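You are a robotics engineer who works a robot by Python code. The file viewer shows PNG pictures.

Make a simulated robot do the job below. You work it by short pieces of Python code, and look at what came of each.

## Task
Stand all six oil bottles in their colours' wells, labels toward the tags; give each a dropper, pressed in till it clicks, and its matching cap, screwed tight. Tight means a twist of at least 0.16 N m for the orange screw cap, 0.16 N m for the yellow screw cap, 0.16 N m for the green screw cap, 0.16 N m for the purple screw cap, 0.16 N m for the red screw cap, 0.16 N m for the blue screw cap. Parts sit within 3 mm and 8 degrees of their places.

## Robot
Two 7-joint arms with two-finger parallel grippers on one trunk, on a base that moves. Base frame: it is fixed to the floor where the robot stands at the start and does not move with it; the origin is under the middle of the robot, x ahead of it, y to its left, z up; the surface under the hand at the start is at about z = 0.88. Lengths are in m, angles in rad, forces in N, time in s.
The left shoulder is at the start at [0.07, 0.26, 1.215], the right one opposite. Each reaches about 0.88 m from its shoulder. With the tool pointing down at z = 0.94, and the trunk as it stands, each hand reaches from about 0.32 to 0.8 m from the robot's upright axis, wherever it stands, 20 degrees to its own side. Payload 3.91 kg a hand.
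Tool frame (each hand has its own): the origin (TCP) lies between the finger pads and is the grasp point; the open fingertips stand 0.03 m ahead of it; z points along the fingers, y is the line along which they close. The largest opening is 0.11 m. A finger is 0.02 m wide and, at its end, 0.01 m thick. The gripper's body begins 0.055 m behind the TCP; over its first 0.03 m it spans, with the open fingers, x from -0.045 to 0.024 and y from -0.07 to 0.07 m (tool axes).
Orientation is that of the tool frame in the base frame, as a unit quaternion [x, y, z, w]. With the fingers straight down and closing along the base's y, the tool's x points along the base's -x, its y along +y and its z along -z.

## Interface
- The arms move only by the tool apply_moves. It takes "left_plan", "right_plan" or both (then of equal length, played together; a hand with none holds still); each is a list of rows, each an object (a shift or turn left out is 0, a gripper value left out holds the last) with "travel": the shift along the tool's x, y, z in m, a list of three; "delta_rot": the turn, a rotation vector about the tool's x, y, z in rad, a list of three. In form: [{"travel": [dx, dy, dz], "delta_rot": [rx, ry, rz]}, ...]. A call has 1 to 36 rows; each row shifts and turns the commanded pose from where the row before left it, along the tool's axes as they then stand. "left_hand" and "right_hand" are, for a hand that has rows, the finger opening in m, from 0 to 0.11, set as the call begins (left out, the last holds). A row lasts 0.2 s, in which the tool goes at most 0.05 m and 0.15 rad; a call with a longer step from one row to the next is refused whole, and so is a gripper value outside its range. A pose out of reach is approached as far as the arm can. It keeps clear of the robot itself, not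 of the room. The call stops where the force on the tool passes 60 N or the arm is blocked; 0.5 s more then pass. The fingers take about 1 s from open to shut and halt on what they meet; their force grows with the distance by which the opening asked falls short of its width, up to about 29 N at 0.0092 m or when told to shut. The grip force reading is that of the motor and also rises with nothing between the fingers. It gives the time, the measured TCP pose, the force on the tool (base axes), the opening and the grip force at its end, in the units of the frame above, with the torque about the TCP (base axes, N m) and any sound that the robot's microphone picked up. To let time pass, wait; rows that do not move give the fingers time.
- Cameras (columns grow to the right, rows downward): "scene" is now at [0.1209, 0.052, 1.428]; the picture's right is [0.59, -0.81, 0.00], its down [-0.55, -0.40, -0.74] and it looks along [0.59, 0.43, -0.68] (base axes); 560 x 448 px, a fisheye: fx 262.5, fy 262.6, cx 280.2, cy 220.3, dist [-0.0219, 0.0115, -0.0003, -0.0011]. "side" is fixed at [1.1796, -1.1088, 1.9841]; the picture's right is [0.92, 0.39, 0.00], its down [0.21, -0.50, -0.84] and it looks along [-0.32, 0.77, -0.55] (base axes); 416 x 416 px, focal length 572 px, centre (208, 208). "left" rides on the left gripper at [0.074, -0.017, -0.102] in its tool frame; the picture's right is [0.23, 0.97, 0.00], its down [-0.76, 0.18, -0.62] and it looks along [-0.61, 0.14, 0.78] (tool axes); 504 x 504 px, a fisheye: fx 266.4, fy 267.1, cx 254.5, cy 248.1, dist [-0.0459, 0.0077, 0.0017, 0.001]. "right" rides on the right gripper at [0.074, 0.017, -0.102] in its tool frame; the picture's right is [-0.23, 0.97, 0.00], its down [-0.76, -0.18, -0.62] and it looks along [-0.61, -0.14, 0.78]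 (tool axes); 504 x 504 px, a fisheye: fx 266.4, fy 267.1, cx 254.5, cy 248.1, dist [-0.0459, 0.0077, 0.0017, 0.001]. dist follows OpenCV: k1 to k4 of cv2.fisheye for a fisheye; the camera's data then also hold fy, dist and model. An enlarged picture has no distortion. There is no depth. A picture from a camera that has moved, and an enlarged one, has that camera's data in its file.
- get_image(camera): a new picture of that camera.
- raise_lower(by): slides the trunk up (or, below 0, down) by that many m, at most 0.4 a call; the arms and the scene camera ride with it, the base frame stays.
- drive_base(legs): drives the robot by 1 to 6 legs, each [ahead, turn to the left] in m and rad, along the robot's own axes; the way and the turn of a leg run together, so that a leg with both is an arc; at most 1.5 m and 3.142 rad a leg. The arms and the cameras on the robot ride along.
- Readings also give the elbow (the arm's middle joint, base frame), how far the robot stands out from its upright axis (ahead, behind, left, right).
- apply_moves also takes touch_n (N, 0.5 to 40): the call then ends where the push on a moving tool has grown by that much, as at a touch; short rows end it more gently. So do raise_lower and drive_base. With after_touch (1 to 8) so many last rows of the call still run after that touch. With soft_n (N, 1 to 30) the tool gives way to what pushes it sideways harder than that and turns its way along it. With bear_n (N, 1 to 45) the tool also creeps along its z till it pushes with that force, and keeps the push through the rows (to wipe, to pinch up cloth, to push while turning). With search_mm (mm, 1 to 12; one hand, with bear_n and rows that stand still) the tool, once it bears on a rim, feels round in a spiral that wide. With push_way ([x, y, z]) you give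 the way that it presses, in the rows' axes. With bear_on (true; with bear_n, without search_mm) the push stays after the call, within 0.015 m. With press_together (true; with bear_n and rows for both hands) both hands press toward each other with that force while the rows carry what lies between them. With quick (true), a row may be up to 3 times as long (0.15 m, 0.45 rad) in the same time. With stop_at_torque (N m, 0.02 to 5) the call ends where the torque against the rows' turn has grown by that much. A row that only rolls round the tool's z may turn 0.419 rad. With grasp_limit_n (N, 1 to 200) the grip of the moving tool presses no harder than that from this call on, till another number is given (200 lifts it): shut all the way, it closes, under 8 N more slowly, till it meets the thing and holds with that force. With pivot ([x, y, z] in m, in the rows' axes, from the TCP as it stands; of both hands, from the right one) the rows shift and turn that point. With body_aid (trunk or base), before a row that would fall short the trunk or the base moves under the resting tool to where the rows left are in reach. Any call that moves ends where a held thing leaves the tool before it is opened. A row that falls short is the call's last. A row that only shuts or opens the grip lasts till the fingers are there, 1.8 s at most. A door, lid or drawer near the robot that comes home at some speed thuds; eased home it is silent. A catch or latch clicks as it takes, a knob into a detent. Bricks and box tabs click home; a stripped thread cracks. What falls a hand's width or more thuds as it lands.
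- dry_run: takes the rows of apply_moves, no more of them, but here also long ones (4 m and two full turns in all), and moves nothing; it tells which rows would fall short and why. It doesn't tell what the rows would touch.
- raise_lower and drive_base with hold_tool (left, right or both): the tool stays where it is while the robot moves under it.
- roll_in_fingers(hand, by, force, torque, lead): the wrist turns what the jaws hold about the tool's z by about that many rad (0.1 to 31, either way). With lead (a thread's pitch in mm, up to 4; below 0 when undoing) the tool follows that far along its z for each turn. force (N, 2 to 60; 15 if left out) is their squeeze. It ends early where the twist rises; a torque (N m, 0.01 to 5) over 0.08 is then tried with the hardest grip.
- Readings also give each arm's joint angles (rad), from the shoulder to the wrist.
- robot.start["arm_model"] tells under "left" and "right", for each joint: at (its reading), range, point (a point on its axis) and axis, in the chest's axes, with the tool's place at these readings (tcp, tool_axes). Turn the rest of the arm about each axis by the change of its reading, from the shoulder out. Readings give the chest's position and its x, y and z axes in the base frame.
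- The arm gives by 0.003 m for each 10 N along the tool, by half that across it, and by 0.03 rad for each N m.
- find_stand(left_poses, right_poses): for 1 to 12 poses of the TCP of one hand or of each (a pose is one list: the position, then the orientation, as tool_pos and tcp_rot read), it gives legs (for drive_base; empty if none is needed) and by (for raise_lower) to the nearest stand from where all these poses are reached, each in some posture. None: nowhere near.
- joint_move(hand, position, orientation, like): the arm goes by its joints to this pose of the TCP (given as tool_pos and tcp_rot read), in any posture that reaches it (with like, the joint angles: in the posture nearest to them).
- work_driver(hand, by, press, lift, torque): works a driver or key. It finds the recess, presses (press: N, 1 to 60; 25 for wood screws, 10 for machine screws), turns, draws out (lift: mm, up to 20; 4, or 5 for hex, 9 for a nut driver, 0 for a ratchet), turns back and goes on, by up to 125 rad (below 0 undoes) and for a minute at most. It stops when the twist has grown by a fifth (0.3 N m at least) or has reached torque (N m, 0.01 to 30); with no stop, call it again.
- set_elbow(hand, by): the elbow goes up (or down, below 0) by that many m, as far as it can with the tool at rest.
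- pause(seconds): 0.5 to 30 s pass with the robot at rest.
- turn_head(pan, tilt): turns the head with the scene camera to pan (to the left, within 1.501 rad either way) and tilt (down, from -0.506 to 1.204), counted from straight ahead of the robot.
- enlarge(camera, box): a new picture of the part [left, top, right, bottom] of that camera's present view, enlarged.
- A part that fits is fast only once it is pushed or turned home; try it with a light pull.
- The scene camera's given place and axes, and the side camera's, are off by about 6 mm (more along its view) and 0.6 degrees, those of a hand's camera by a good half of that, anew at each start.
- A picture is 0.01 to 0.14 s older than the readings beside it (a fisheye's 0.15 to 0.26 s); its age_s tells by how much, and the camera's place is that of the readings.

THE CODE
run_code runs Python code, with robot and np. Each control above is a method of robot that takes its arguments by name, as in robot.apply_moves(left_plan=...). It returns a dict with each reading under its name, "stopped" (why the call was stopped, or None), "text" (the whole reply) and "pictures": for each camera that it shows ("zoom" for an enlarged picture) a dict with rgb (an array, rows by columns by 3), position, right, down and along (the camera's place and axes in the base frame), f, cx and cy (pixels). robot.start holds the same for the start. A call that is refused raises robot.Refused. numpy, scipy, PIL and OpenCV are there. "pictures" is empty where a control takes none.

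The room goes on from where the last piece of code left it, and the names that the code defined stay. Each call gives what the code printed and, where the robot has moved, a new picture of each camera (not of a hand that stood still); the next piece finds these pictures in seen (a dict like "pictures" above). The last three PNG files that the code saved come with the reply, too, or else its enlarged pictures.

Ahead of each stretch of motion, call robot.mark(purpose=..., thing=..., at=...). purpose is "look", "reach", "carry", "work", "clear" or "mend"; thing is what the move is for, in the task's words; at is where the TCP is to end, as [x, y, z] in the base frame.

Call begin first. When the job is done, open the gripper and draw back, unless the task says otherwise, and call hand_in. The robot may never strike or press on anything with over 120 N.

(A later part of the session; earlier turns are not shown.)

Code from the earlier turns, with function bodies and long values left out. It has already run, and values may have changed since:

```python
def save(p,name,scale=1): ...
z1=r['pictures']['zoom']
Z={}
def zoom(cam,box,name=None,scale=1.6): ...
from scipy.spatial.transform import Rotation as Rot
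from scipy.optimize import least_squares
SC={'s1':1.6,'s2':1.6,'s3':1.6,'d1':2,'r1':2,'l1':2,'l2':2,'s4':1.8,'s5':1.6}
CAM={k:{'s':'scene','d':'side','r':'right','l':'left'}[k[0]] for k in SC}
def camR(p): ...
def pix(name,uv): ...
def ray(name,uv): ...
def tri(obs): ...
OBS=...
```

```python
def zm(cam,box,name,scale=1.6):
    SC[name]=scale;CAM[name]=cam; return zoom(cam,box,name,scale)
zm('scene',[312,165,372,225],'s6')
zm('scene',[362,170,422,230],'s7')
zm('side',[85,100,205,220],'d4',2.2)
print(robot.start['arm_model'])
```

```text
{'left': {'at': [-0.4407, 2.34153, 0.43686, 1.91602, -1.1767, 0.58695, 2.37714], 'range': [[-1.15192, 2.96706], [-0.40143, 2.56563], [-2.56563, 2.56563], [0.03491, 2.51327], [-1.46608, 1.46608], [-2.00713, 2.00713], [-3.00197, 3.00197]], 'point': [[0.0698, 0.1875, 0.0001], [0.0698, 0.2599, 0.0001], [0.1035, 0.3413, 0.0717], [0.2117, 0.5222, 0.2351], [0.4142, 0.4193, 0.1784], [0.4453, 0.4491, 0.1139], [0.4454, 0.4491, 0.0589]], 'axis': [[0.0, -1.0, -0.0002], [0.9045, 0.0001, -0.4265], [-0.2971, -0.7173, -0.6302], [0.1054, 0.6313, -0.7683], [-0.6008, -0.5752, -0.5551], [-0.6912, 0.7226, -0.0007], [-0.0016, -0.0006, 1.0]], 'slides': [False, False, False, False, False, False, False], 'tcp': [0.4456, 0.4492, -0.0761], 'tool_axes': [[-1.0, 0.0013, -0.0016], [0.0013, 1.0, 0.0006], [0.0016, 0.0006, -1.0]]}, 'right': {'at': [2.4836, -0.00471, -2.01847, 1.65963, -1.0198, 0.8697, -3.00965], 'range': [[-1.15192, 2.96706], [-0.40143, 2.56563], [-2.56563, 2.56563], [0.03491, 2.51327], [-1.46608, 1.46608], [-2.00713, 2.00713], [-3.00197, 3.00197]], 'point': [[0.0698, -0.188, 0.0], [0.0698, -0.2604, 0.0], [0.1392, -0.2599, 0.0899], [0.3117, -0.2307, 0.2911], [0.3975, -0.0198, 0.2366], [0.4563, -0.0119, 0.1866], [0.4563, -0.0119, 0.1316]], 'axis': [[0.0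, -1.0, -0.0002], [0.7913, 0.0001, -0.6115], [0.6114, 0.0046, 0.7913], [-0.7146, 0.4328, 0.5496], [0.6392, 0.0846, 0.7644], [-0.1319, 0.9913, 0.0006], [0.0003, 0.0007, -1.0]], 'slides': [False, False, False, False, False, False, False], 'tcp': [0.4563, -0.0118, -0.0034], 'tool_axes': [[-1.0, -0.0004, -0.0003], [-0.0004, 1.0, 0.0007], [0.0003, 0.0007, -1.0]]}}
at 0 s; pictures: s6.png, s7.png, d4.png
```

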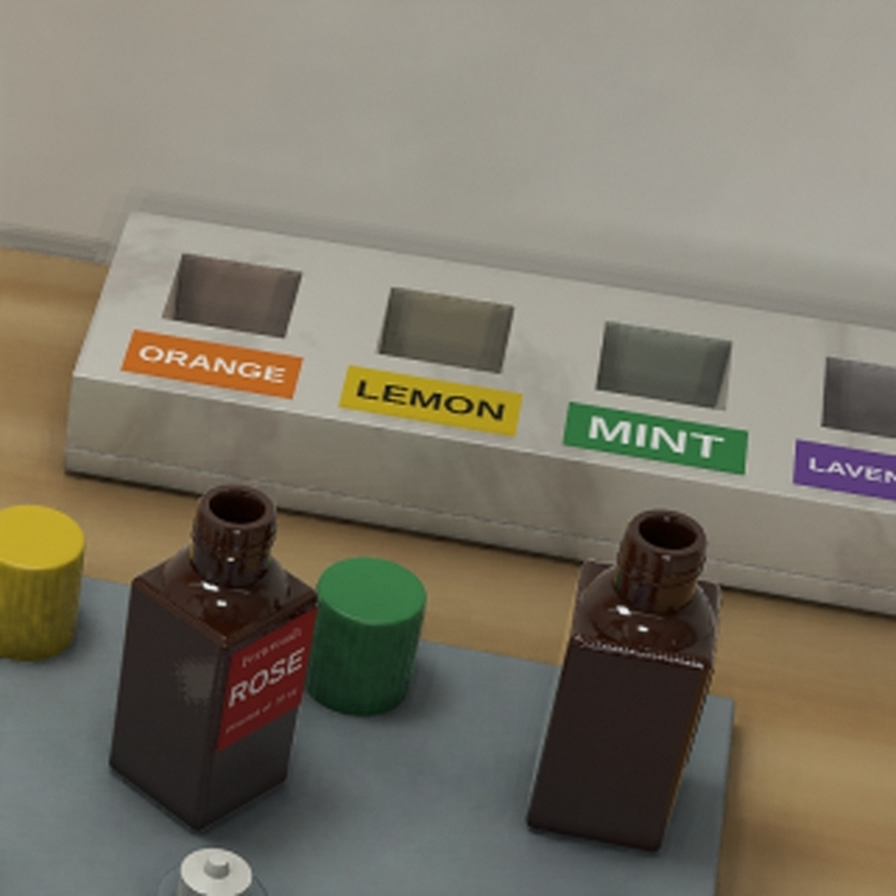

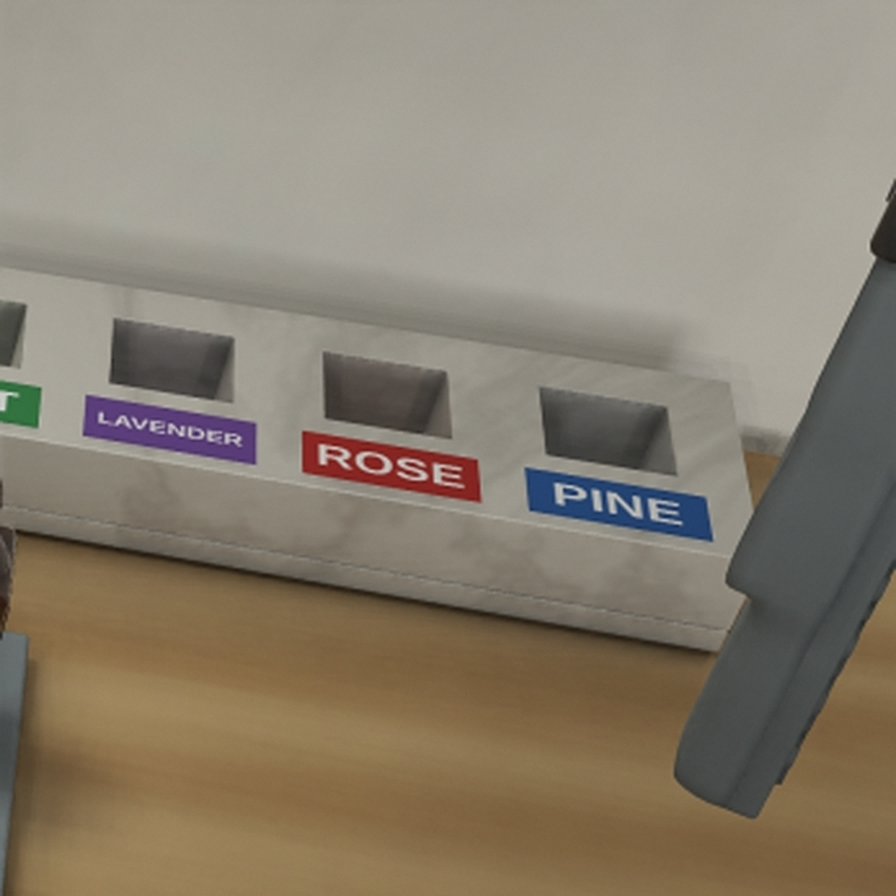

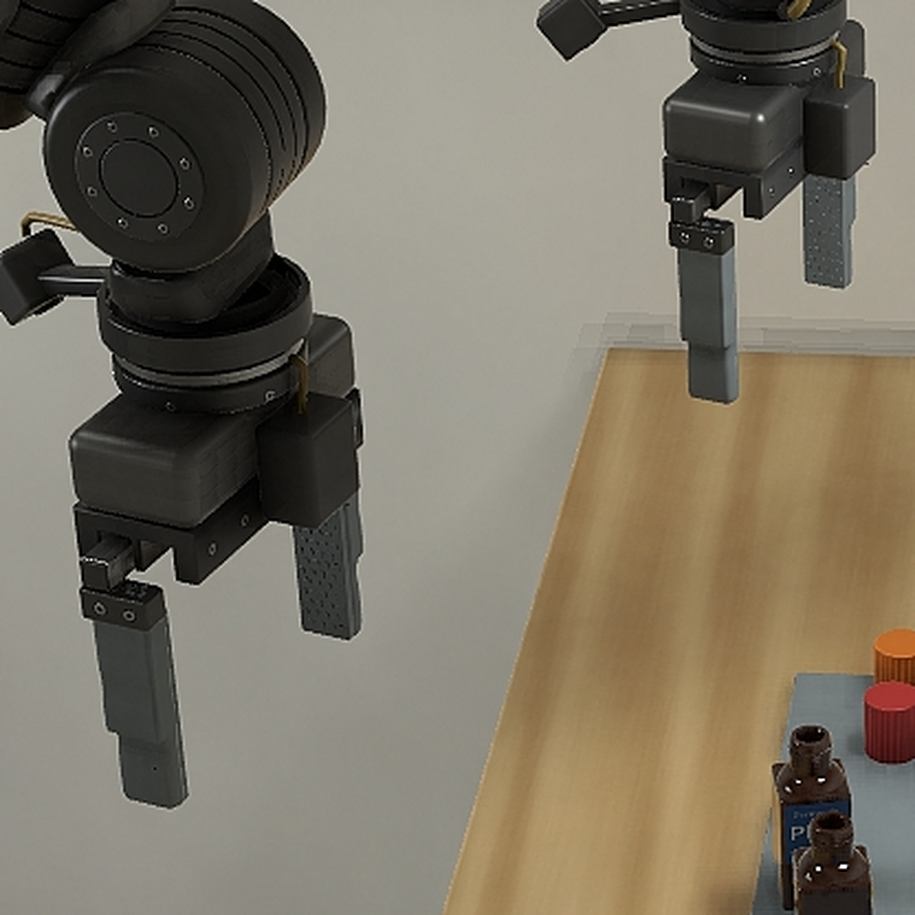

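```python
W=['orange','yellow','green','purple','red','blue']
# corners order: FL(front-left), BL, BR, FR
wc={'orange':[('d2',[(344,129),(469,134),(475,206),(350,202)]),('s6',[(163,320),(182,253),(303,271),(286,338)])],
'yellow':[('d2',[(355,255),(484,259),(491,335),(362,330)]),('s6',[(378,354),(391,286),(515,305),(503,374)])],
'green':[('d2',[(367,387),(499,392),(507,471),(373,466)]),('s6',[(597,390),(605,321),(732,340),(725,410)])],
'purple':[('d2',[(379,526),(515,530),(523,615),(387,610)]),('s7',[(110,383),(114,317),(235,337),(234,403)])],
'red':[('d2',[(393,673),(532,678),(540,768),(401,762)]),('s7',[(324,418),(323,351),(448,371),(452,438)])],
'blue':[('d3',[(407,413),(551,418),(560,514),(415,508)]),('s7',[(545,455),(539,386),(668,406),(677,475)])]}
for c in W:
    for i in range(4):
        OBS[f'w_{c}{i}']=[(n,pts[i]) for n,pts in wc[c]]
SIG={'scene':(0.006,0.0105),'side':(0.006,0.0105),'left':(0.0035,0.006),'right':(0.0035,0.006)}
CN=['scene','side','left','right']
CAL={c:np.zeros(6) for c in CN}
def campose(p,cam,cal=None):
    e=(cal or CAL)[cam]; R=camR(p)
    return np.array(p['position'])+R@e[:3], R@Rot.from_rotvec(e[3:]).as_matrix()
def proj(name,X,cal=None):
    p=Z[name];o,R=campose(p,CAM[name],cal); q=(np.asarray(X)-o)@R
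    uv=np.stack([q[...,0]/q[...,2]*p['f']+p['cx'],q[...,1]/q[...,2]*p['f']+p['cy']],-1)
    return (uv+0.5)*SC[name]-0.5
def ray(name,uv):
    p=Z[name]; u,v=pix(name,uv);o,R=campose(p,CAM[name])
    d=R@np.array([(u-p['cx'])/p['f'],(v-p['cy'])/p['f'],1]); return o,d/np.linalg.norm(d)
def onz(name,uv,z):
    o,d=ray(name,uv); return o+d*(z-o[2])/d[2]
def BA():
    keys=list(OBS); X0=np.array([tri(OBS[k])[0] for k in keys])
    groups=[[k for k in keys if k.startswith(g)] for g in ['D','c_','b','m','w_']]
    def f(x):
        cal={c:x[6*i:6*i+6] for i,c in enumerate(CN)}; X=x[24:].reshape(-1,3); r=[]
        for c in CN: r+=list(cal[c][:3]/SIG[c][0])+list(cal[c][3:]/SIG[c][1])
        for k,P in zip(keys,X):
            for n,uv in OBS[k]: r+=list((proj(n,P,cal)-uv)/1.5)
        for g in groups:
            zs=np.array([X[keys.index(k),2] for k in g]); r+=list((zs-zs.mean())/0.0003)
        return np.array(r)
    s=least_squares(f,np.r_[np.concatenate([CAL[c] for c in CN]),X0.ravel()],loss='soft_l1',x_scale=0.001)
    for i,c in enumerate(CN): CAL[c]=s.x[6*i:6*i+6]
    return dict(zip(keys,s.x[24:].reshape(-1,3))),s
P,s=BA()
print(CAL)
for k in P:
    if not k.startswith('w_'): print(k,P[k],[np.round(proj(n,P[k])-uv,1).tolist() for n,uv in OBS[k]])
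for c in W:
    C=np.array([P[f'w_{c}{i}'] for i in range(4)]); print(c,C.mean(0),np.linalg.norm(C-np.roll(C,1,0),axis=1))
```

```text
{'scene': array([-0.0062, -0.0034, -0.0023,  0.0028, -0.0016,  0.0035]), 'side': array([-0.0024,  0.0061,  0.0006, -0.0007,  0.0012,  0.0016]), 'left': array([-0.0002,  0.0019, -0.001 , -0.0004,  0.0011, -0.0012]), 'right': array([-0.0002, -0.0006,  0.0018, -0.003 ,  0.0042, -0.0037])}
D1 [0.5529 0.5228 0.9111] [[0.1, 0.2], [0.5, -0.1], [-0.3, -0.7], [1.9, 2.1]]
D2 [0.574  0.4604 0.9111] [[0.1, -0.5], [0.7, -1.0], [-0.1, -2.3], [-0.2, 2.6]]
D3 [0.5954 0.3976 0.9112] [[0.5, 0.2], [0.7, 0.3], [0.1, -0.8], [1.5, 0.5]]
D4 [0.6159 0.3352 0.911 ] [[-0.5, -0.1], [-0.6, 0.4], [2.1, 1.3], [-0.8, 0.6]]
D5 [0.6372 0.2724 0.9112] [[-0.0, 0.5], [0.2, 0.8], [1.5, 0.1]]
D6 [0.6582 0.2102 0.9111] [[0.1, 0.2], [0.2, -0.2]]
c_orange [0.4765 0.5241 0.9156] [[-0.4, -0.2], [-0.1, 0.2], [0.1, 0.3], [-1.8, -1.6]]
c_red [0.4912 0.478  0.9156] [[-0.1, -0.1], [-0.0, -0.8], [0.1, -0.0], [-1.3, -0.2]]
c_purple [0.6378 0.4705 0.9155] [[-0.4, 0.3], [0.4, -1.0], [-0.2, -0.1], [-0.9, 0.2]]
c_yellow [0.7099 0.3652 0.9156] [[0.2, 0.7], [0.5, -0.8], [-0.3, -0.3]]
c_green [0.7404 0.2868 0.9155] [[0.5, 0.2], [0.1, -1.2]]
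c_blue [0.6058 0.2477 0.9155] [[0.4, 0.4], [0.7, -0.7], [-0.1, -1.8]]
bA [0.6282 0.5308 0.9681] [[0.2, 1.1], [-0.8, -0.7], [0.2, 1.2], [-0.0, 0.3]]
bPine [0.5043 0.3562 0.9682] [[-0.7, -0.5], [-0.2, -0.0], [-2.6, -0.1]]
bB [0.5413 0.2964 0.968 ] [[0.1, -0.6], [-0.7, -0.9], [-0.4, 0.2]]
bMint [0.6058 0.1747 0.9683] [[0.1, 0.3], [-2.2, 1.3], [1.1, 0.9]]
bRose [0.686  0.3019 0.9682] [[0.1, 0.0], [-0.1, 0.6], [1.5, 0.2]]
bLav [0.7344 0.2182 0.9681] [[-0.1, -0.4], [-0.3, 0.4]]
m1 [0.4205 0.5247 0.8853] [[0.8, -1.6], [-0.4, 1.2], [0.4, -1.8]]
m2 [0.6565 0.6049 0.8854] [[-0.7, 1.0], [0.1, 0.5], [-0.1, 0.8]]
m3 [0.7907 0.2074 0.8854] [[0.1, 1.6], [0.8, -0.6]]
m4 [0.5555 0.1269 0.8853] [[0.8, -0.1], [0.2, -0.6], [-0.3, -0.2]]
orange [0.8407 0.3785 0.9112] [0.0337 0.0341 0.0339 0.0336]
yellow [0.8599 0.3236 0.9112] [0.0333 0.0342 0.0338 0.0337]
green [0.8789 0.2689 0.9112] [0.0331 0.034  0.0336 0.0339]
purple [0.8981 0.2139 0.9113] [0.0336 0.034  0.0338 0.0335]
red [0.9172 0.1592 0.9112] [0.0337 0.0338 0.0338 0.0332]
blue [0.9364 0.1044 0.9112] [0.0337 0.0339 0.0339 0.0335]
at 0 s; pictures: none, as the robot has not moved
```

```python
zm_=0.8853
bc={'bA':[('s1',[(399,339),(486,349),(507,298)]),('l1',[(568,694),(675,677)])],
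'bPine':[('s1',[(586,792),(692,796)]),('l2',[(904,275),(951,360)])],
'bRose':[('s2',[(313,403),(378,447),(442,412)])],
'bLav':[('s2',[(619,446),(715,464)]),('d1',[(578,753),(667,757)])],
'bB':[('s2',[(96,714),(202,724)]),('d1',[(171,516),(253,512)]),('l2',[(725,348),(765,415)])],
'bMint':[('s2',[(556,713),(617,783),(704,749)]),('d1',[(181,714),(232,750),(298,718)]),('l2',[(352,443),(439,495)])]}
for k,l in bc.items():
    for n,pts in l:
        C=np.array([onz(n,q,zm_) for q in pts]); e=np.diff(C,axis=0)
        print(k,n,'len',np.linalg.norm(e,axis=1),'ang',np.degrees(np.arctan2(e[:,1],e[:,0])),'rad',np.linalg.norm(C[:,:2]-P[k][:2],axis=1),'cang',(np.degrees(np.arctan2(C[:,1]-P[k][1],C[:,0]-P[k][0]))-45)%90)
def zat(n,uv,xy):
    o,d=ray(n,uv); t=((np.array(xy[:2])-o[:2])@d[:2])/(d[:2]@d[:2]); return o+t*d
print('shoulder',zat('s2',(651,645),onz('s2',(617,783),zm_)), zat('d1',(237,626),onz('d1',(232,750),zm_)))
def wid(n,a,b,z): return np.linalg.norm(onz(n,a,z)-onz(n,b,z))
print('cap d',wid('l1',(518,272),(638,272),0.9155),wid('s1',(243,542),(334,538),0.9155))
print('drop d',wid('l1',(654,536),(720,536),0.908),wid('l1',(391,558),(457,558),0.908), 'nub',wid('l1',(678,543),(698,543),0.911))
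print('socket d',wid('l1',(632,516),(733,516),0.899))
print('neck d',wid('s1',(606,555),(671,555),0.968),'hole',wid('s1',(614,553),(662,553),0.968))
print('flange top',zat('l1',(687,536),P['D1']),zat('d1',(457,163),P['D1']),zat('s1',(317,396),P['D1']))
print('socket top',zat('l1',(683,517),P['D1']),zat('d1',(457,185),P['D1']),zat('s1',(321,418),P['D1']))
print('rack bottom',zat('s6',(66,472),onz('s6',(74,375),0.9112)),zat('s6',(68,450),onz('s6',(74,375),0.9112)),zat('d3',(272,656),onz('d3',(279,555),0.9112)),zat('d3',(273,632),onz('d3',(279,555),0.9112)))
print('rack', onz('d3',(279,555),0.9112),onz('d3',(639,568),0.9112),onz('d2',(222,90),0.9112),onz('d2',(525,98),0.9112))
zm('side',[225,0,416,191],'d5',2)
zm('scene',[140,0,520,380],'s8',1.8)
zm('scene',[230,195,255,225],'s9',1.5)
```

```text
bA s1 len [0.031  0.0292] ang [-64.3866  24.6905] rad [0.0201 0.0183 0.0232] cang [14.7706 32.5169 30.9362]
bA l1 len [0.031] ang [114.2687] rad [0.02   0.0202] cang [29.2999 18.7657]
bPine s1 len [0.0303] ang [-56.9191] rad [0.0198 0.0199] cang [28.3615 37.8645]
bPine l2 len [0.0298] ang [35.1832] rad [0.0196 0.0206] cang [36.7369 31.1214]
bRose s2 len [0.0287 0.0289] ang [-102.6823  -17.9778] rad [0.0203 0.0171 0.0225] cang [68.4371 78.0492 80.6354]
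bLav s2 len [0.0306] ang [-70.3561] rad [0.0195 0.019 ] cang [11.3635 26.7539]
bLav d1 len [0.0313] ang [18.434] rad [0.0183 0.02  ] cang [10.5954 29.9608]
bB s2 len [0.0309] ang [-61.1677] rad [0.0203 0.0203] cang [24.219  33.5899]
bB d1 len [0.0309] ang [27.3899] rad [0.0191 0.0195] cang [19.7652 35.88  ]
bB l2 len [0.0246] ang [30.6737] rad [0.0191 0.017 ] cang [32.2267 36.492 ]
bMint s2 len [0.029  0.0302] ang [-118.1861  -29.5986] rad [0.0208 0.0187 0.0218] cang [56.8446 61.3698 67.299 ]
bMint d1 len [0.0277 0.0295] ang [-25.5553  60.9708] rad [0.0203 0.0175 0.0215] cang [58.6401 62.3265 69.8501]
bMint l2 len [0.03] ang [60.4414] rad [0.0188 0.0189] cang [68.0317 52.7224]
shoulder [0.5875 0.1705 0.9428] [0.6131 0.1589 0.9397]
cap d 0.02607441333748967 0.027090429066006512
drop d 0.016487008628834964 0.016646828361288585 nub 0.004967360305581045
socket d 0.025671114827468935
neck d 0.017344590541835868 hole 0.012819231244494087
flange top [0.5528 0.5229 0.9081] [0.5527 0.5228 0.9077] [0.5526 0.5231 0.9079]
socket top [0.5528 0.5229 0.8986] [0.5528 0.5228 0.8971] [0.5528 0.5229 0.8985]
rack bottom [0.7824 0.3943 0.879 ] [0.7824 0.3944 0.8864] [0.9017 0.0551 0.8798] [0.9014 0.0551 0.8873]
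rack [0.9012 0.055  0.9112] [0.9794 0.0827 0.9112] [0.7827 0.3946 0.9112] [0.8609 0.423  0.9112]
at 0 s; pictures: d5.png, s8.png, s9.png
```

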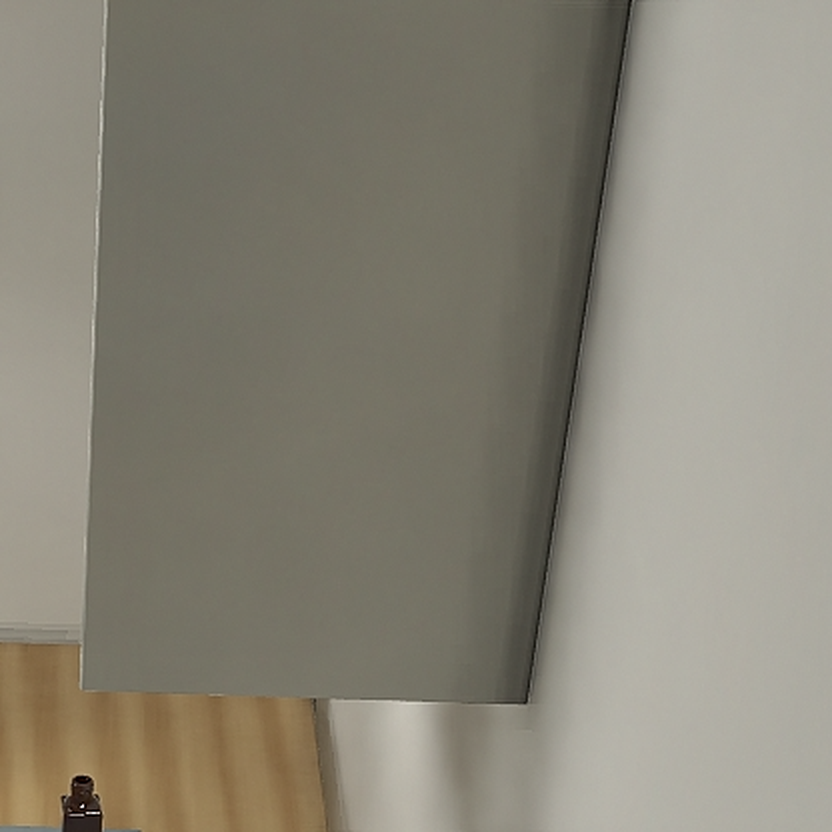

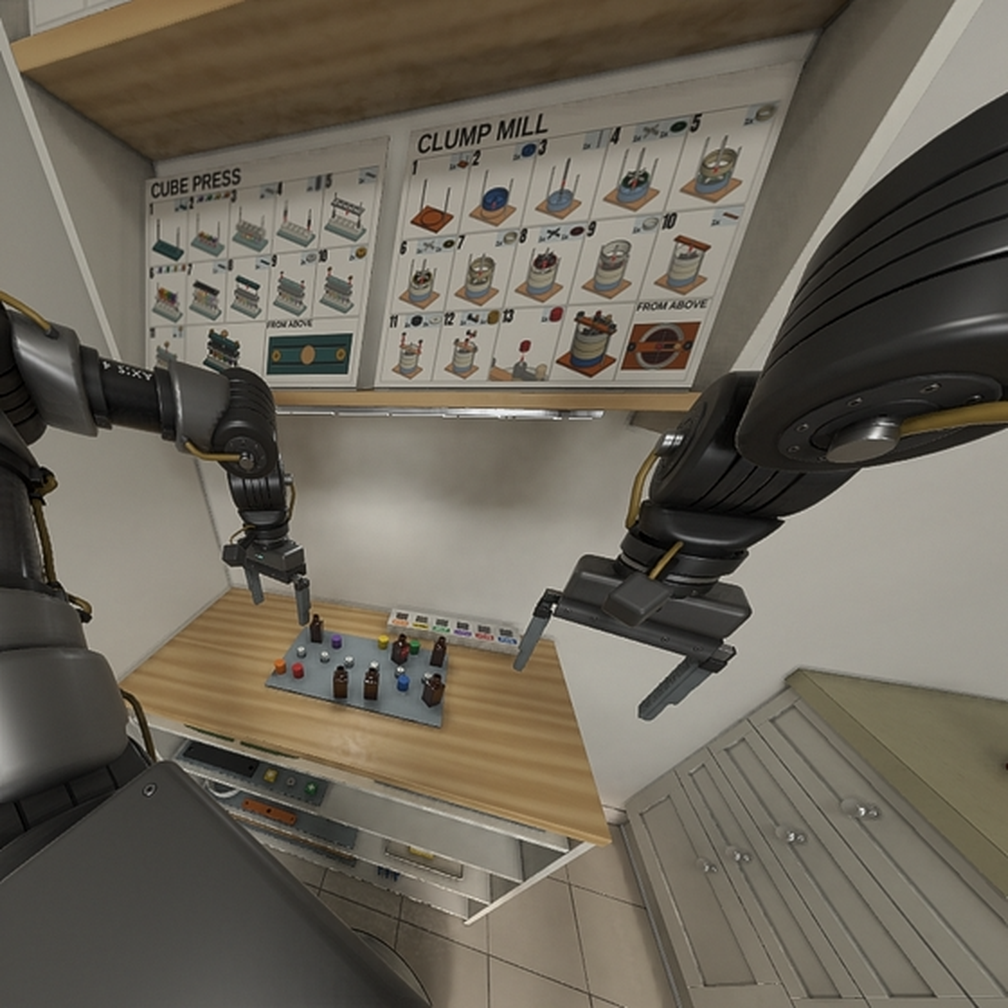

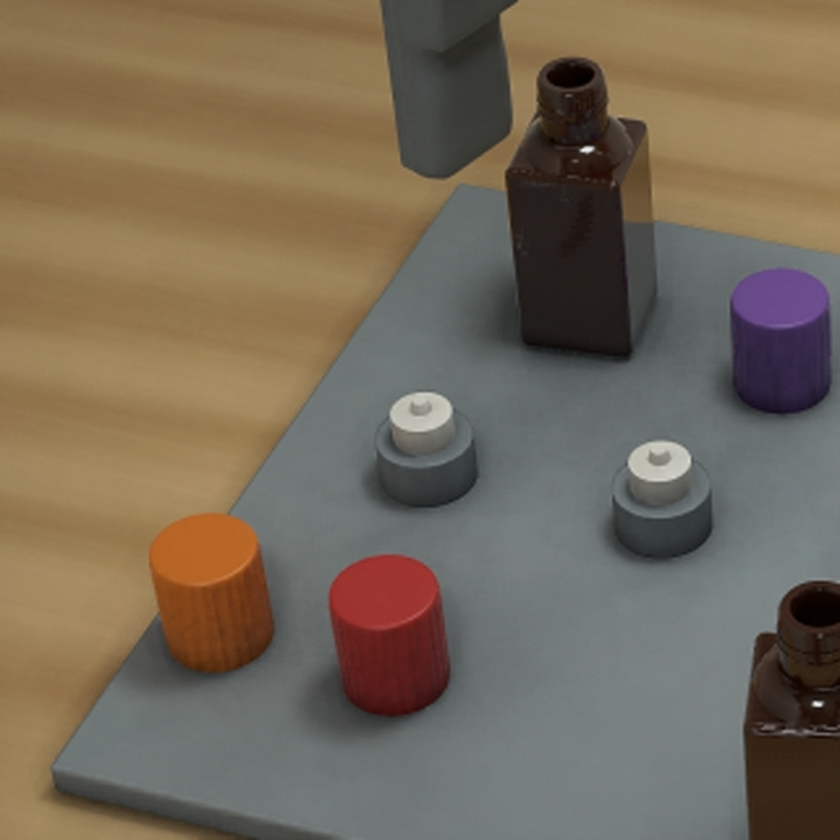

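```python
WC={c:np.mean([P[f'w_{c}{i}'] for i in range(4)],0) for c in W}
dv=WC['orange']-WC['blue']; TH=np.arctan2(dv[1],dv[0])-np.pi/2; print(np.degrees(TH))
RB=Rot.from_euler('z',TH).as_matrix()
def B(x): return np.asarray(x)@RB
def iB(x): return RB@np.asarray(x,float)
for k in P:
    if not k.startswith('w_'): print(k,B(P[k]))
for c in W: print(c,B(WC[c]))
zb=0.879
print('back edge',B(onz('s6',(5,248),zb)),B(onz('s6',(105,265),zb)),B(onz('s7',(760,454),zb)),B(onz('d3',(715,700),zb)),B(onz('d2',(577,20),zb)))
print('front edge',B(onz('d4',(608,349),zb)),B(onz('d4',(445,912),zb)),B(onz('s8',(611,843),zb)),B(onz('s8',(553,639),zb)),B(onz('s8',(230,587),zb)))
def onu(n,uv,u):
    o,d=ray(n,uv);o=B(o);d=B(d);return o+d*(u-o[0])/d[0]
def onv(n,uv,v):
    o,d=ray(n,uv);o=B(o);d=B(d);return o+d*(v-o[1])/d[1]
for uw in [0.97,0.98,0.99,1.0,1.02]:
    a=onu('d5',(529,704),uw); f=B(onz('d5',(81,689),a[2])); print(uw,a,f, 'scene front edge',onu('s4',(250,633),f[0]),onu('s4',(515,640),f[0]),'back corner',onu('s4',(420,660),uw))
print('cab',B(onz('s8',(800,668),0.9)),B(onz('s8',(785,680),0.9)),B(onz('s8',(1005,900),0.9)),B(onz('s8',(621,822),0.0)),B(onz('s8',(690,1000),0.0)))
print('plinth',B(onz('s8',(468,922),0.0)))
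zm('side',[0,200,216,416],'d6',2)
zm('scene',[360,120,480,240],'s10',1.6)
zm('side',[280,90,416,226],'d7',2)
```

```text
19.24701957164284
D1 [0.6943 0.3114 0.9111]
D2 [0.6937 0.2454 0.9111]
D3 [0.6932 0.1791 0.9112]
D4 [0.6919 0.1134 0.911 ]
D5 [0.6914 0.0471 0.9112]
D6 [ 0.6907 -0.0185  0.9111]
c_orange [0.6226 0.3377 0.9156]
c_red [0.6213 0.2894 0.9156]
c_purple [0.7572 0.234  0.9155]
c_yellow [0.7906 0.1107 0.9156]
c_green [0.7935 0.0267 0.9155]
c_blue [0.6536 0.0341 0.9155]
bA [0.768  0.294  0.9681]
bPine [0.5935 0.1701 0.9682]
bB [0.6087 0.1014 0.968 ]
bMint [ 0.6295 -0.0347  0.9683]
bRose [0.7472 0.0589 0.9682]
bLav [ 0.7653 -0.036   0.9681]
m1 [0.57   0.3568 0.8853]
m2 [0.8192 0.3547 0.8854]
m3 [ 0.8148 -0.0648  0.8854]
m4 [ 0.5663 -0.0633  0.8853]
orange [0.9185 0.0803 0.9112]
yellow [0.9185 0.0221 0.9112]
green [ 0.9185 -0.0359  0.9112]
purple [ 0.9184 -0.0941  0.9113]
red [ 0.9184 -0.152   0.9112]
blue [ 0.9185 -0.2101  0.9112]
back edge [0.9726 0.1535 0.879 ] [0.9721 0.1232 0.879 ] [ 0.9674 -0.2658  0.879 ] [ 0.9718 -0.2532  0.879 ] [0.9764 0.203  0.879 ]
front edge [0.435  0.7062 0.879 ] [0.4298 0.1538 0.879 ] [ 0.4177 -0.3425  0.879 ] [ 0.976  -0.3506  0.879 ] [0.9776 0.715  0.879 ]
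0.97 [ 0.97   -0.3799  1.4103] [ 0.7571 -0.3772  1.4103] scene front edge [ 0.7571 -0.0575  1.4017] [ 0.7571 -0.2654  1.3995] back corner [ 0.97   -0.2784  1.3687]
0.98 [ 0.98   -0.3326  1.385 ] [ 0.7576 -0.3298  1.385 ] scene front edge [ 0.7576 -0.0576  1.4017] [ 0.7576 -0.2657  1.3994] back corner [ 0.98   -0.2819  1.3679]
0.99 [ 0.99   -0.2854  1.3596] [ 0.7581 -0.2824  1.3596] scene front edge [ 0.7581 -0.0576  1.4016] [ 0.7581 -0.2659  1.3994] back corner [ 0.99   -0.2854  1.3672]
1.0 [ 1.     -0.2381  1.3342] [ 0.7586 -0.235   1.3342] scene front edge [ 0.7586 -0.0577  1.4016] [ 0.7586 -0.2661  1.3994] back corner [ 1.     -0.2889  1.3664]
1.02 [ 1.02   -0.1436  1.2835] [ 0.7596 -0.1403  1.2835] scene front edge [ 0.7596 -0.0578  1.4016] [ 0.7596 -0.2666  1.3993] back corner [ 1.02   -0.2959  1.3649]
cab [ 0.9905 -0.9019  0.9   ] [ 0.9276 -0.8368  0.9   ] [ 0.4823 -0.825   0.9   ] [ 0.9822 -0.9794  0.    ] [ 0.4412 -1.007  -0.    ]
plinth [ 0.4365 -0.3425  0.    ]
at 0 s; pictures: d6.png, s10.png, d7.png
```

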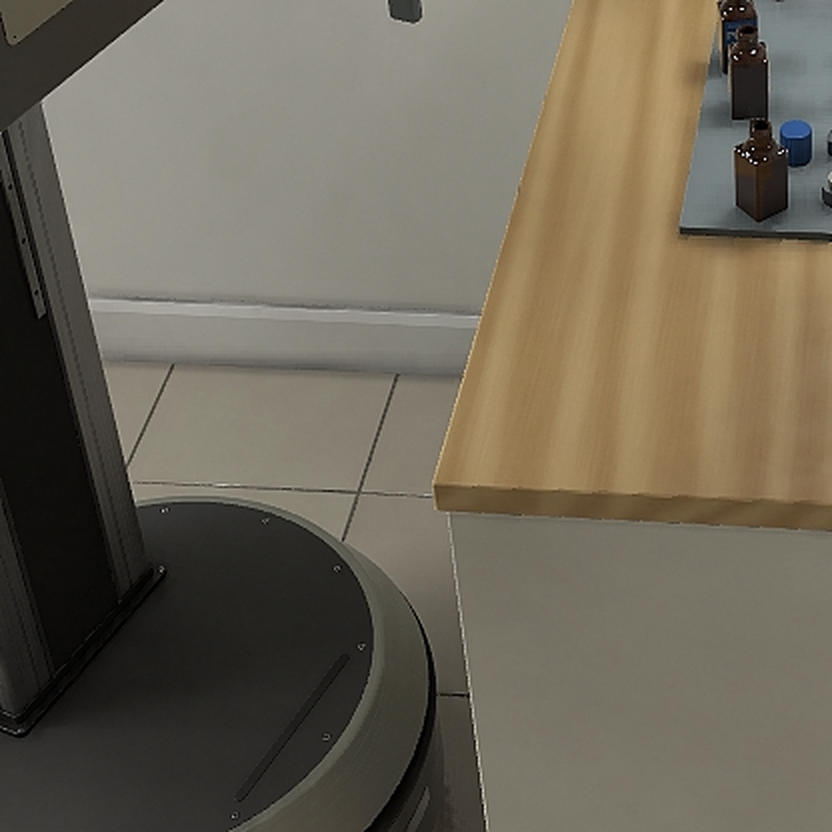

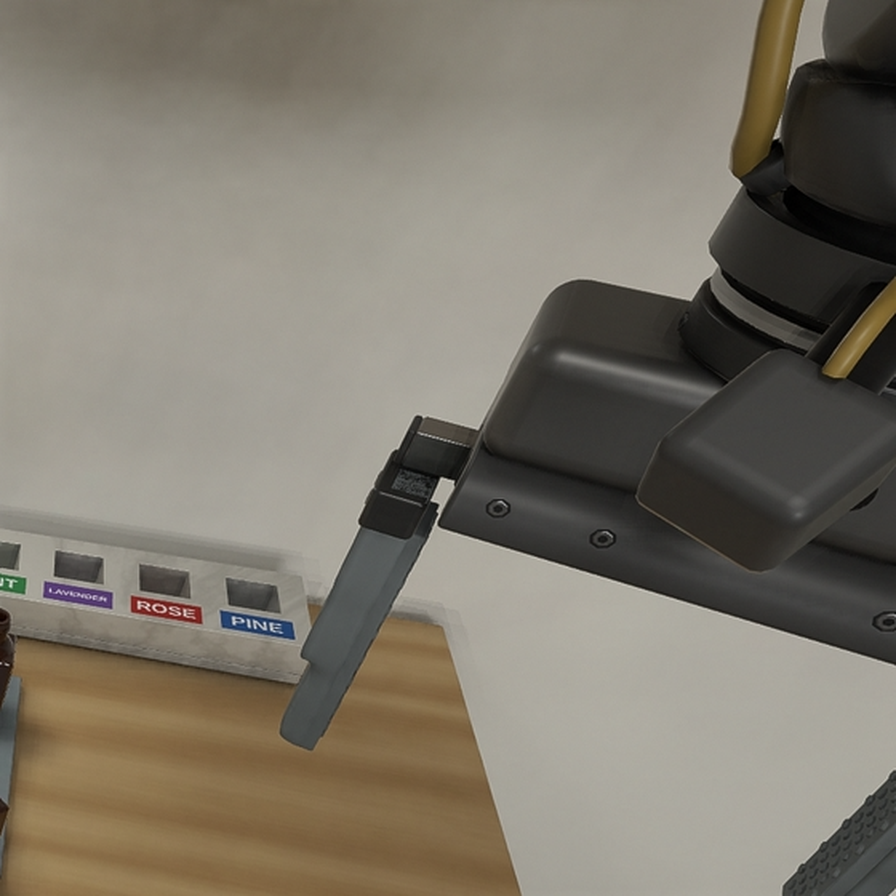

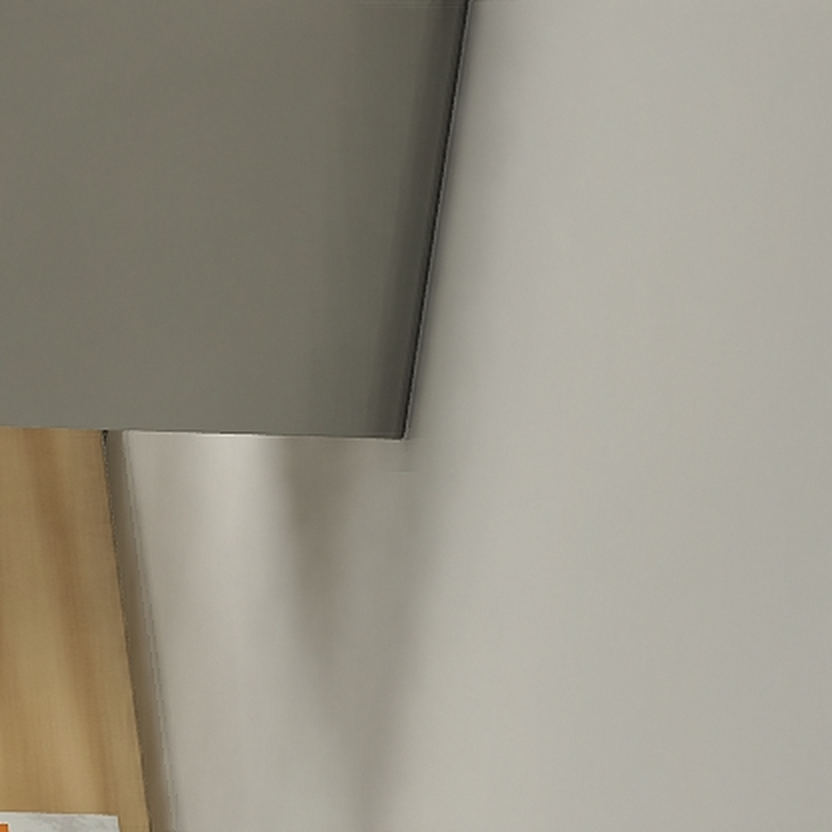

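```python
AM=robot.start['arm_model']
def rotm(a,t):
    a=np.asarray(a);K=np.array([[0,-a[2],a[1]],[a[2],0,-a[0]],[-a[1],a[0],0]]);return np.eye(3)+np.sin(t)*K+(1-np.cos(t))*K@K
_m={h:dict(at=np.array(AM[h]['at']),pt=np.array(AM[h]['point']),ax=np.array(AM[h]['axis'])/np.linalg.norm(AM[h]['axis'],axis=1)[:,None],tcp=np.array(AM[h]['tcp']),R=np.array(AM[h]['tool_axes']).T,rng=np.array(AM[h]['range'])) for h in AM}
def fk(q,h='left'):
    m=_m[h];R=np.eye(3);t=np.zeros(3);pts=[];axs=[]
    for i in range(7):
        pts.append(R@m['pt'][i]+t);axs.append(R@m['ax'][i])
        Ri=rotm(m['ax'][i],q[i]-m['at'][i]); t=t+R@(m['pt'][i]-Ri@m['pt'][i]); R=R@Ri
    return R@m['tcp']+t,R@m['R'],np.array(pts),np.array(axs)
def toolR(yaw,tilt=0):
    # yaw (deg, bench frame): 0 -> tool x toward -u (camera on the robot's side)
    return Rot.from_euler('z',TH+np.radians(yaw)).as_matrix()@np.diag([-1.,1,-1])
def ik(p,R,q0,h='left',it=60,center=0.05):
    q=np.array(q0,float);rng=_m[h]['rng'];mid=rng.mean(1);half=(rng[:,1]-rng[:,0])/2
    for k in range(it):
        x,Rq,pts,axs=fk(q,h); e=np.r_[p-x,0.3*Rot.from_matrix(R@Rq.T).as_rotvec()]
        J=np.vstack([np.cross(axs,x-pts).T,0.3*axs.T]); Jp=J.T@np.linalg.inv(J@J.T+1e-4*np.eye(6))
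        g=-((q-mid)/half)**5/half; g[6]=0
        dq=Jp@e+(np.eye(7)-Jp@J)@(g*center*10 if k<it-8 else 0*g)
        dq*=min(1,0.3/np.abs(dq).max()); q=q+dq; q[:6]=np.clip(q[:6],rng[:6,0],rng[:6,1])
    return q,np.linalg.norm(e)
def chest(u,v,hd,z): return iB([u,v,z]),Rot.from_euler('z',TH+np.radians(hd)).as_matrix()
q0=np.array(robot.start['left_joint angles'])
targets={'wO':(0.9185,0.08,0.95),'wO hi':(0.9185,0.08,1.04),'wB':(0.9185,-0.21,0.95),'wB hi':(0.9185,-0.21,1.04),'A':(0.768,0.294,0.95),'pine':(0.594,0.17,0.95),'mint':(0.63,-0.035,0.95),'mint hi':(0.63,-0.035,1.05),'cO':(0.622,0.338,0.925),'D6':(0.69,-0.018,0.93)}
for st in [(0.10,-0.04,-45,1.215),(0.10,-0.1,-45,1.215),(0.1,-0.1,-60,1.215),(0.1,-0.1,-45,1.12),(0.1,-0.1,-45,1.3),(0.1,-0.15,-35,1.215)]:
    c,Rc=chest(*st); print(st)
    for k,t in targets.items():
        q,e=ik(Rc.T@(iB(t)-c),Rc.T@toolR(0),q0); _,_,pts,_=fk(q)
        print('  ',k,np.round(q,2),round(e,4),'elbow',np.round(B(Rc@pts[3]+c),2),'J5',np.round(B(Rc@pts[4]+c),2))
def pose(t,yaw): return list(iB(t))+list(Rot.from_matrix(toolR(yaw)).as_quat())
r=robot.find_stand(left_poses=[[float(a) for a in pose(t,0)] for t in targets.values()]);print(r['text'])
```

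```text
(0.1, -0.04, -45, 1.215)
   wO [-0.99  2.26  0.11  1.21 -0.7   0.65  2.72] 0.0 elbow [0.69 0.14 1.32] J5 [0.88 0.06 1.2 ]
   wO hi [-0.8   2.32  0.05  1.2  -0.87  0.76  2.62] 0.0 elbow [0.67 0.14 1.37] J5 [0.87 0.05 1.29]
   wB [-1.15  2.57  0.17  0.84 -0.4   0.94  3.3 ] 0.1563 elbow [0.69 0.02 1.32] J5 [ 0.89 -0.07  1.25]
   wB hi [-1.15  2.57  0.16  0.85 -0.56  1.06  3.19] 0.1569 elbow [0.69 0.02 1.32] J5 [ 0.89 -0.07  1.24]
   A [ 0.16  2.02 -0.91  1.74 -0.79  0.33  2.41] 0.0 elbow [0.58 0.35 1.36] J5 [0.75 0.28 1.21]
   pine [ 0.09  2.1  -0.77  2.51 -0.76 -0.14  3.01] 0.0032 elbow [0.58 0.33 1.39] J5 [0.61 0.17 1.22]
   mint [-0.85  2.29  0.44  2.34 -0.88 -0.01  3.57] 0.0 elbow [0.68 0.14 1.37] J5 [ 0.63 -0.04  1.22]
   mint hi [-0.53  2.29  0.47  2.37 -1.    0.29  3.6 ] 0.0 elbow [0.64 0.18 1.42] J5 [ 0.61 -0.03  1.31]
   cO [ 0.59  2.19 -1.51  2.13 -0.64  0.07  2.35] 0.0 elbow [0.49 0.4  1.38] J5 [0.62 0.33 1.19]
   D6 [-0.85  2.23  0.34  2.14 -0.83  0.05  3.34] 0.0 elbow [0.68 0.16 1.35] J5 [ 0.69 -0.02  1.2 ]
(0.1, -0.1, -45, 1.215)
   wO [-0.92  2.18  0.01  1.2  -0.69  0.66  2.62] 0.0 elbow [0.69 0.12 1.32] J5 [0.88 0.06 1.2 ]
   wO hi [-0.72  2.25 -0.07  1.19 -0.85  0.77  2.53] 0.0 elbow [0.67 0.12 1.37] J5 [0.87 0.05 1.29]
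   wB [-1.15  2.57  0.23  0.93 -0.56  0.86  3.11] 0.0851 elbow [ 0.69 -0.04  1.32] J5 [ 0.88 -0.15  1.23]
   wB hi [-1.11  2.57  0.23  0.92 -0.75  0.97  2.99] 0.0862 elbow [ 0.69 -0.04  1.33] J5 [ 0.88 -0.15  1.26]
   A [ 0.26  2.02 -1.09  1.62 -0.76  0.4   2.27] 0.0 elbow [0.57 0.3  1.35] J5 [0.75 0.27 1.21]
   pine [ 0.41  2.15 -1.14  2.44 -0.75 -0.08  2.75] 0.0 elbow [0.52 0.31 1.39] J5 [0.6  0.17 1.22]
   mint [-0.67  2.17  0.21  2.41 -0.87 -0.05  3.44] 0.0 elbow [0.66 0.14 1.37] J5 [ 0.63 -0.04  1.22]
   mint hi [-0.3   2.22  0.2   2.44 -0.99  0.27  3.47] 0.0 elbow [0.61 0.18 1.43] J5 [ 0.61 -0.03  1.31]
   cO [ 0.61  2.22 -1.65  1.98 -0.55  0.18  2.19] 0.0 elbow [0.48 0.34 1.38] J5 [0.61 0.33 1.19]
   D6 [-0.68  2.1   0.15  2.19 -0.86  0.02  3.21] 0.0 elbow [0.67 0.16 1.35] J5 [ 0.69 -0.02  1.2 ]
(0.1, -0.1, -60, 1.215)
   wO [-0.18  1.94 -0.7   1.29 -0.78  0.57  2.47] 0.0 elbow [0.69 0.11 1.33] J5 [0.89 0.05 1.21]
   wO hi [-0.11  2.1  -0.74  1.31 -0.83  0.72  2.46] 0.0 elbow [0.67 0.1  1.39] J5 [0.88 0.05 1.29]
   wB [-1.01  2.29  0.13  1.2  -0.7   0.66  3.  ] 0.0 elbow [ 0.72 -0.09  1.32] J5 [ 0.87 -0.22  1.2 ]
   wB hi [-0.82  2.34  0.08  1.19 -0.87  0.77  2.91] 0.0 elbow [ 0.7  -0.08  1.37] J5 [ 0.87 -0.22  1.29]
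   A [ 0.72  2.21 -1.76  1.56 -0.64  0.47  2.16] 0.0 elbow [0.57 0.25 1.36] J5 [0.75 0.26 1.21]
   pine [ 0.36  2.37 -1.82  2.39 -0.18 -0.06  2.45] 0.0 elbow [0.56 0.2  1.45] J5 [0.6  0.17 1.22]
   mint [ 0.03  2.09 -0.7   2.51 -0.76 -0.15  3.31] 0.0061 elbow [0.66 0.12 1.39] J5 [ 0.64 -0.04  1.22]
   mint hi [ 0.35  2.26 -0.58  2.51 -0.95  0.24  3.37] 0.0261 elbow [0.59 0.17 1.44] J5 [ 0.62 -0.03  1.32]
   cO [ 0.59  2.31 -2.24  1.86 -0.06  0.3   2.17] 0.0 elbow [0.54 0.25 1.4 ] J5 [0.61 0.32 1.19]
   D6 [ 0.18  2.02 -0.84  2.3  -0.81 -0.05  3.1 ] 0.0 elbow [0.66 0.15 1.36] J5 [ 0.69 -0.02  1.2 ]
(0.1, -0.1, -45, 1.12)
   wO [-0.71  2.26 -0.07  1.19 -0.86  0.78  2.52] 0.0 elbow [0.67 0.12 1.28] J5 [0.87 0.05 1.2 ]
   wO hi [-0.61  2.39 -0.2   1.11 -0.91  0.99  2.45] 0.0 elbow [0.65 0.09 1.33] J5 [0.87 0.04 1.27]
   wB [-1.1   2.57  0.22  0.92 -0.75  0.98  2.99] 0.0878 elbow [ 0.69 -0.04  1.24] J5 [ 0.88 -0.15  1.17]
   wB hi [-0.96  2.57  0.06  0.91 -0.67  1.17  3.04] 0.1269 elbow [ 0.67 -0.02  1.28] J5 [ 0.88 -0.11  1.23]
   A [ 0.26  2.19 -0.98  1.63 -0.87  0.56  2.23] 0.0 elbow [0.54 0.29 1.32] J5 [0.74 0.26 1.21]
   pine [ 0.59  2.33 -0.92  2.48 -0.99  0.24  2.8 ] 0.0 elbow [0.45 0.33 1.33] J5 [0.58 0.16 1.22]
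   mint [-0.32  2.21  0.2   2.44 -0.99  0.25  3.47] 0.0 elbow [0.62 0.17 1.33] J5 [ 0.61 -0.03  1.22]
   mint hi [-0.06  2.3   0.26  2.36 -1.1   0.59  3.41] 0.0 elbow [0.56 0.2  1.38] J5 [ 0.59 -0.02  1.3 ]
   cO [ 0.7   2.39 -1.41  2.01 -0.86  0.34  2.15] 0.0 elbow [0.42 0.35 1.32] J5 [0.61 0.32 1.19]
   D6 [-0.35  2.17  0.09  2.23 -0.98  0.25  3.23] 0.0 elbow [0.63 0.18 1.31] J5 [ 0.67 -0.02  1.2 ]
(0.1, -0.1, -45, 1.3)
   wO [-1.15  2.2   0.01  1.15 -0.41  0.63  2.78] 0.0139 elbow [0.7  0.1  1.36] J5 [0.88 0.06 1.21]
   wO hi [-0.9   2.19  0.01  1.2  -0.71  0.66  2.61] 0.0 elbow [0.69 0.12 1.41] J5 [0.88 0.06 1.29]
   wB [-1.15  2.57  0.21  0.94 -0.38  0.77  3.22] 0.1664 elbow [ 0.69 -0.04  1.4 ] J5 [ 0.88 -0.15  1.32]
   wB hi [-1.15  2.57  0.23  0.93 -0.57  0.87  3.11] 0.0821 elbow [ 0.69 -0.04  1.4 ] J5 [ 0.88 -0.15  1.32]
   A [ 0.23  1.86 -1.17  1.54 -0.65  0.31  2.27] 0.0 elbow [0.59 0.3  1.38] J5 [0.75 0.28 1.21]
   pine [ 0.22  1.95 -1.23  2.33 -0.56 -0.28  2.67] 0.0 elbow [0.58 0.3  1.41] J5 [0.61 0.18 1.21]
   mint [-1.    2.19  0.23  2.3  -0.69 -0.25  3.36] 0.0 elbow [0.69 0.1  1.4 ] J5 [ 0.65 -0.04  1.22]
   mint hi [-0.61  2.17  0.21  2.42 -0.9  -0.01  3.45] 0.0 elbow [0.66 0.15 1.46] J5 [ 0.63 -0.04  1.32]
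   cO [ 0.26  1.98 -1.71  1.88 -0.13  0.09  2.29] 0.0 elbow [0.56 0.31 1.42] J5 [0.62 0.33 1.19]
   D6 [-1.01  2.14  0.18  2.08 -0.64 -0.12  3.16] 0.0 elbow [0.69 0.12 1.39] J5 [ 0.7  -0.02  1.2 ]
(0.1, -0.15, -35, 1.215)
   wO [-1.11  2.37  0.09  1.04 -0.59  0.79  2.63] 0.0 elbow [0.67 0.09 1.31] J5 [0.87 0.05 1.19]
   wO hi [-0.94  2.42  0.04  1.03 -0.76  0.91  2.52] 0.0 elbow [0.65 0.08 1.36] J5 [0.87 0.04 1.28]
   wB [-1.15  2.57  0.26  0.89 -0.52  0.89  3.1 ] 0.1701 elbow [0.67 0.01 1.32] J5 [ 0.88 -0.07  1.24]
   wB hi [-1.15  2.57  0.27  0.88 -0.7   1.    2.98] 0.1734 elbow [0.67 0.01 1.32] J5 [ 0.88 -0.07  1.25]
   A [-0.21  1.97 -0.56  1.47 -0.81  0.46  2.19] 0.0 elbow [0.55 0.28 1.34] J5 [0.75 0.27 1.21]
   pine [ 0.21  2.06 -0.82  2.34 -0.83 -0.01  2.69] 0.0 elbow [0.49 0.31 1.37] J5 [0.59 0.17 1.22]
   mint [-0.8   2.25  0.37  2.32 -0.88  0.    3.33] 0.0 elbow [0.63 0.15 1.37] J5 [ 0.63 -0.04  1.22]
   mint hi [-0.48  2.26  0.4   2.35 -1.01  0.29  3.35] 0.0 elbow [0.58 0.17 1.42] J5 [ 0.61 -0.03  1.31]
   cO [ 0.48  2.08 -1.34  1.86 -0.69  0.23  2.14] 0.0 elbow [0.45 0.34 1.36] J5 [0.61 0.32 1.19]
   D6 [-0.84  2.22  0.32  2.1  -0.83  0.08  3.11] 0.0 elbow [0.64 0.15 1.35] J5 [ 0.68 -0.02  1.2 ]
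legs: [[0.075, 0.0], [0.0, -1.047]]
by: 0.0
at 0 s; pictures: scene, side
```

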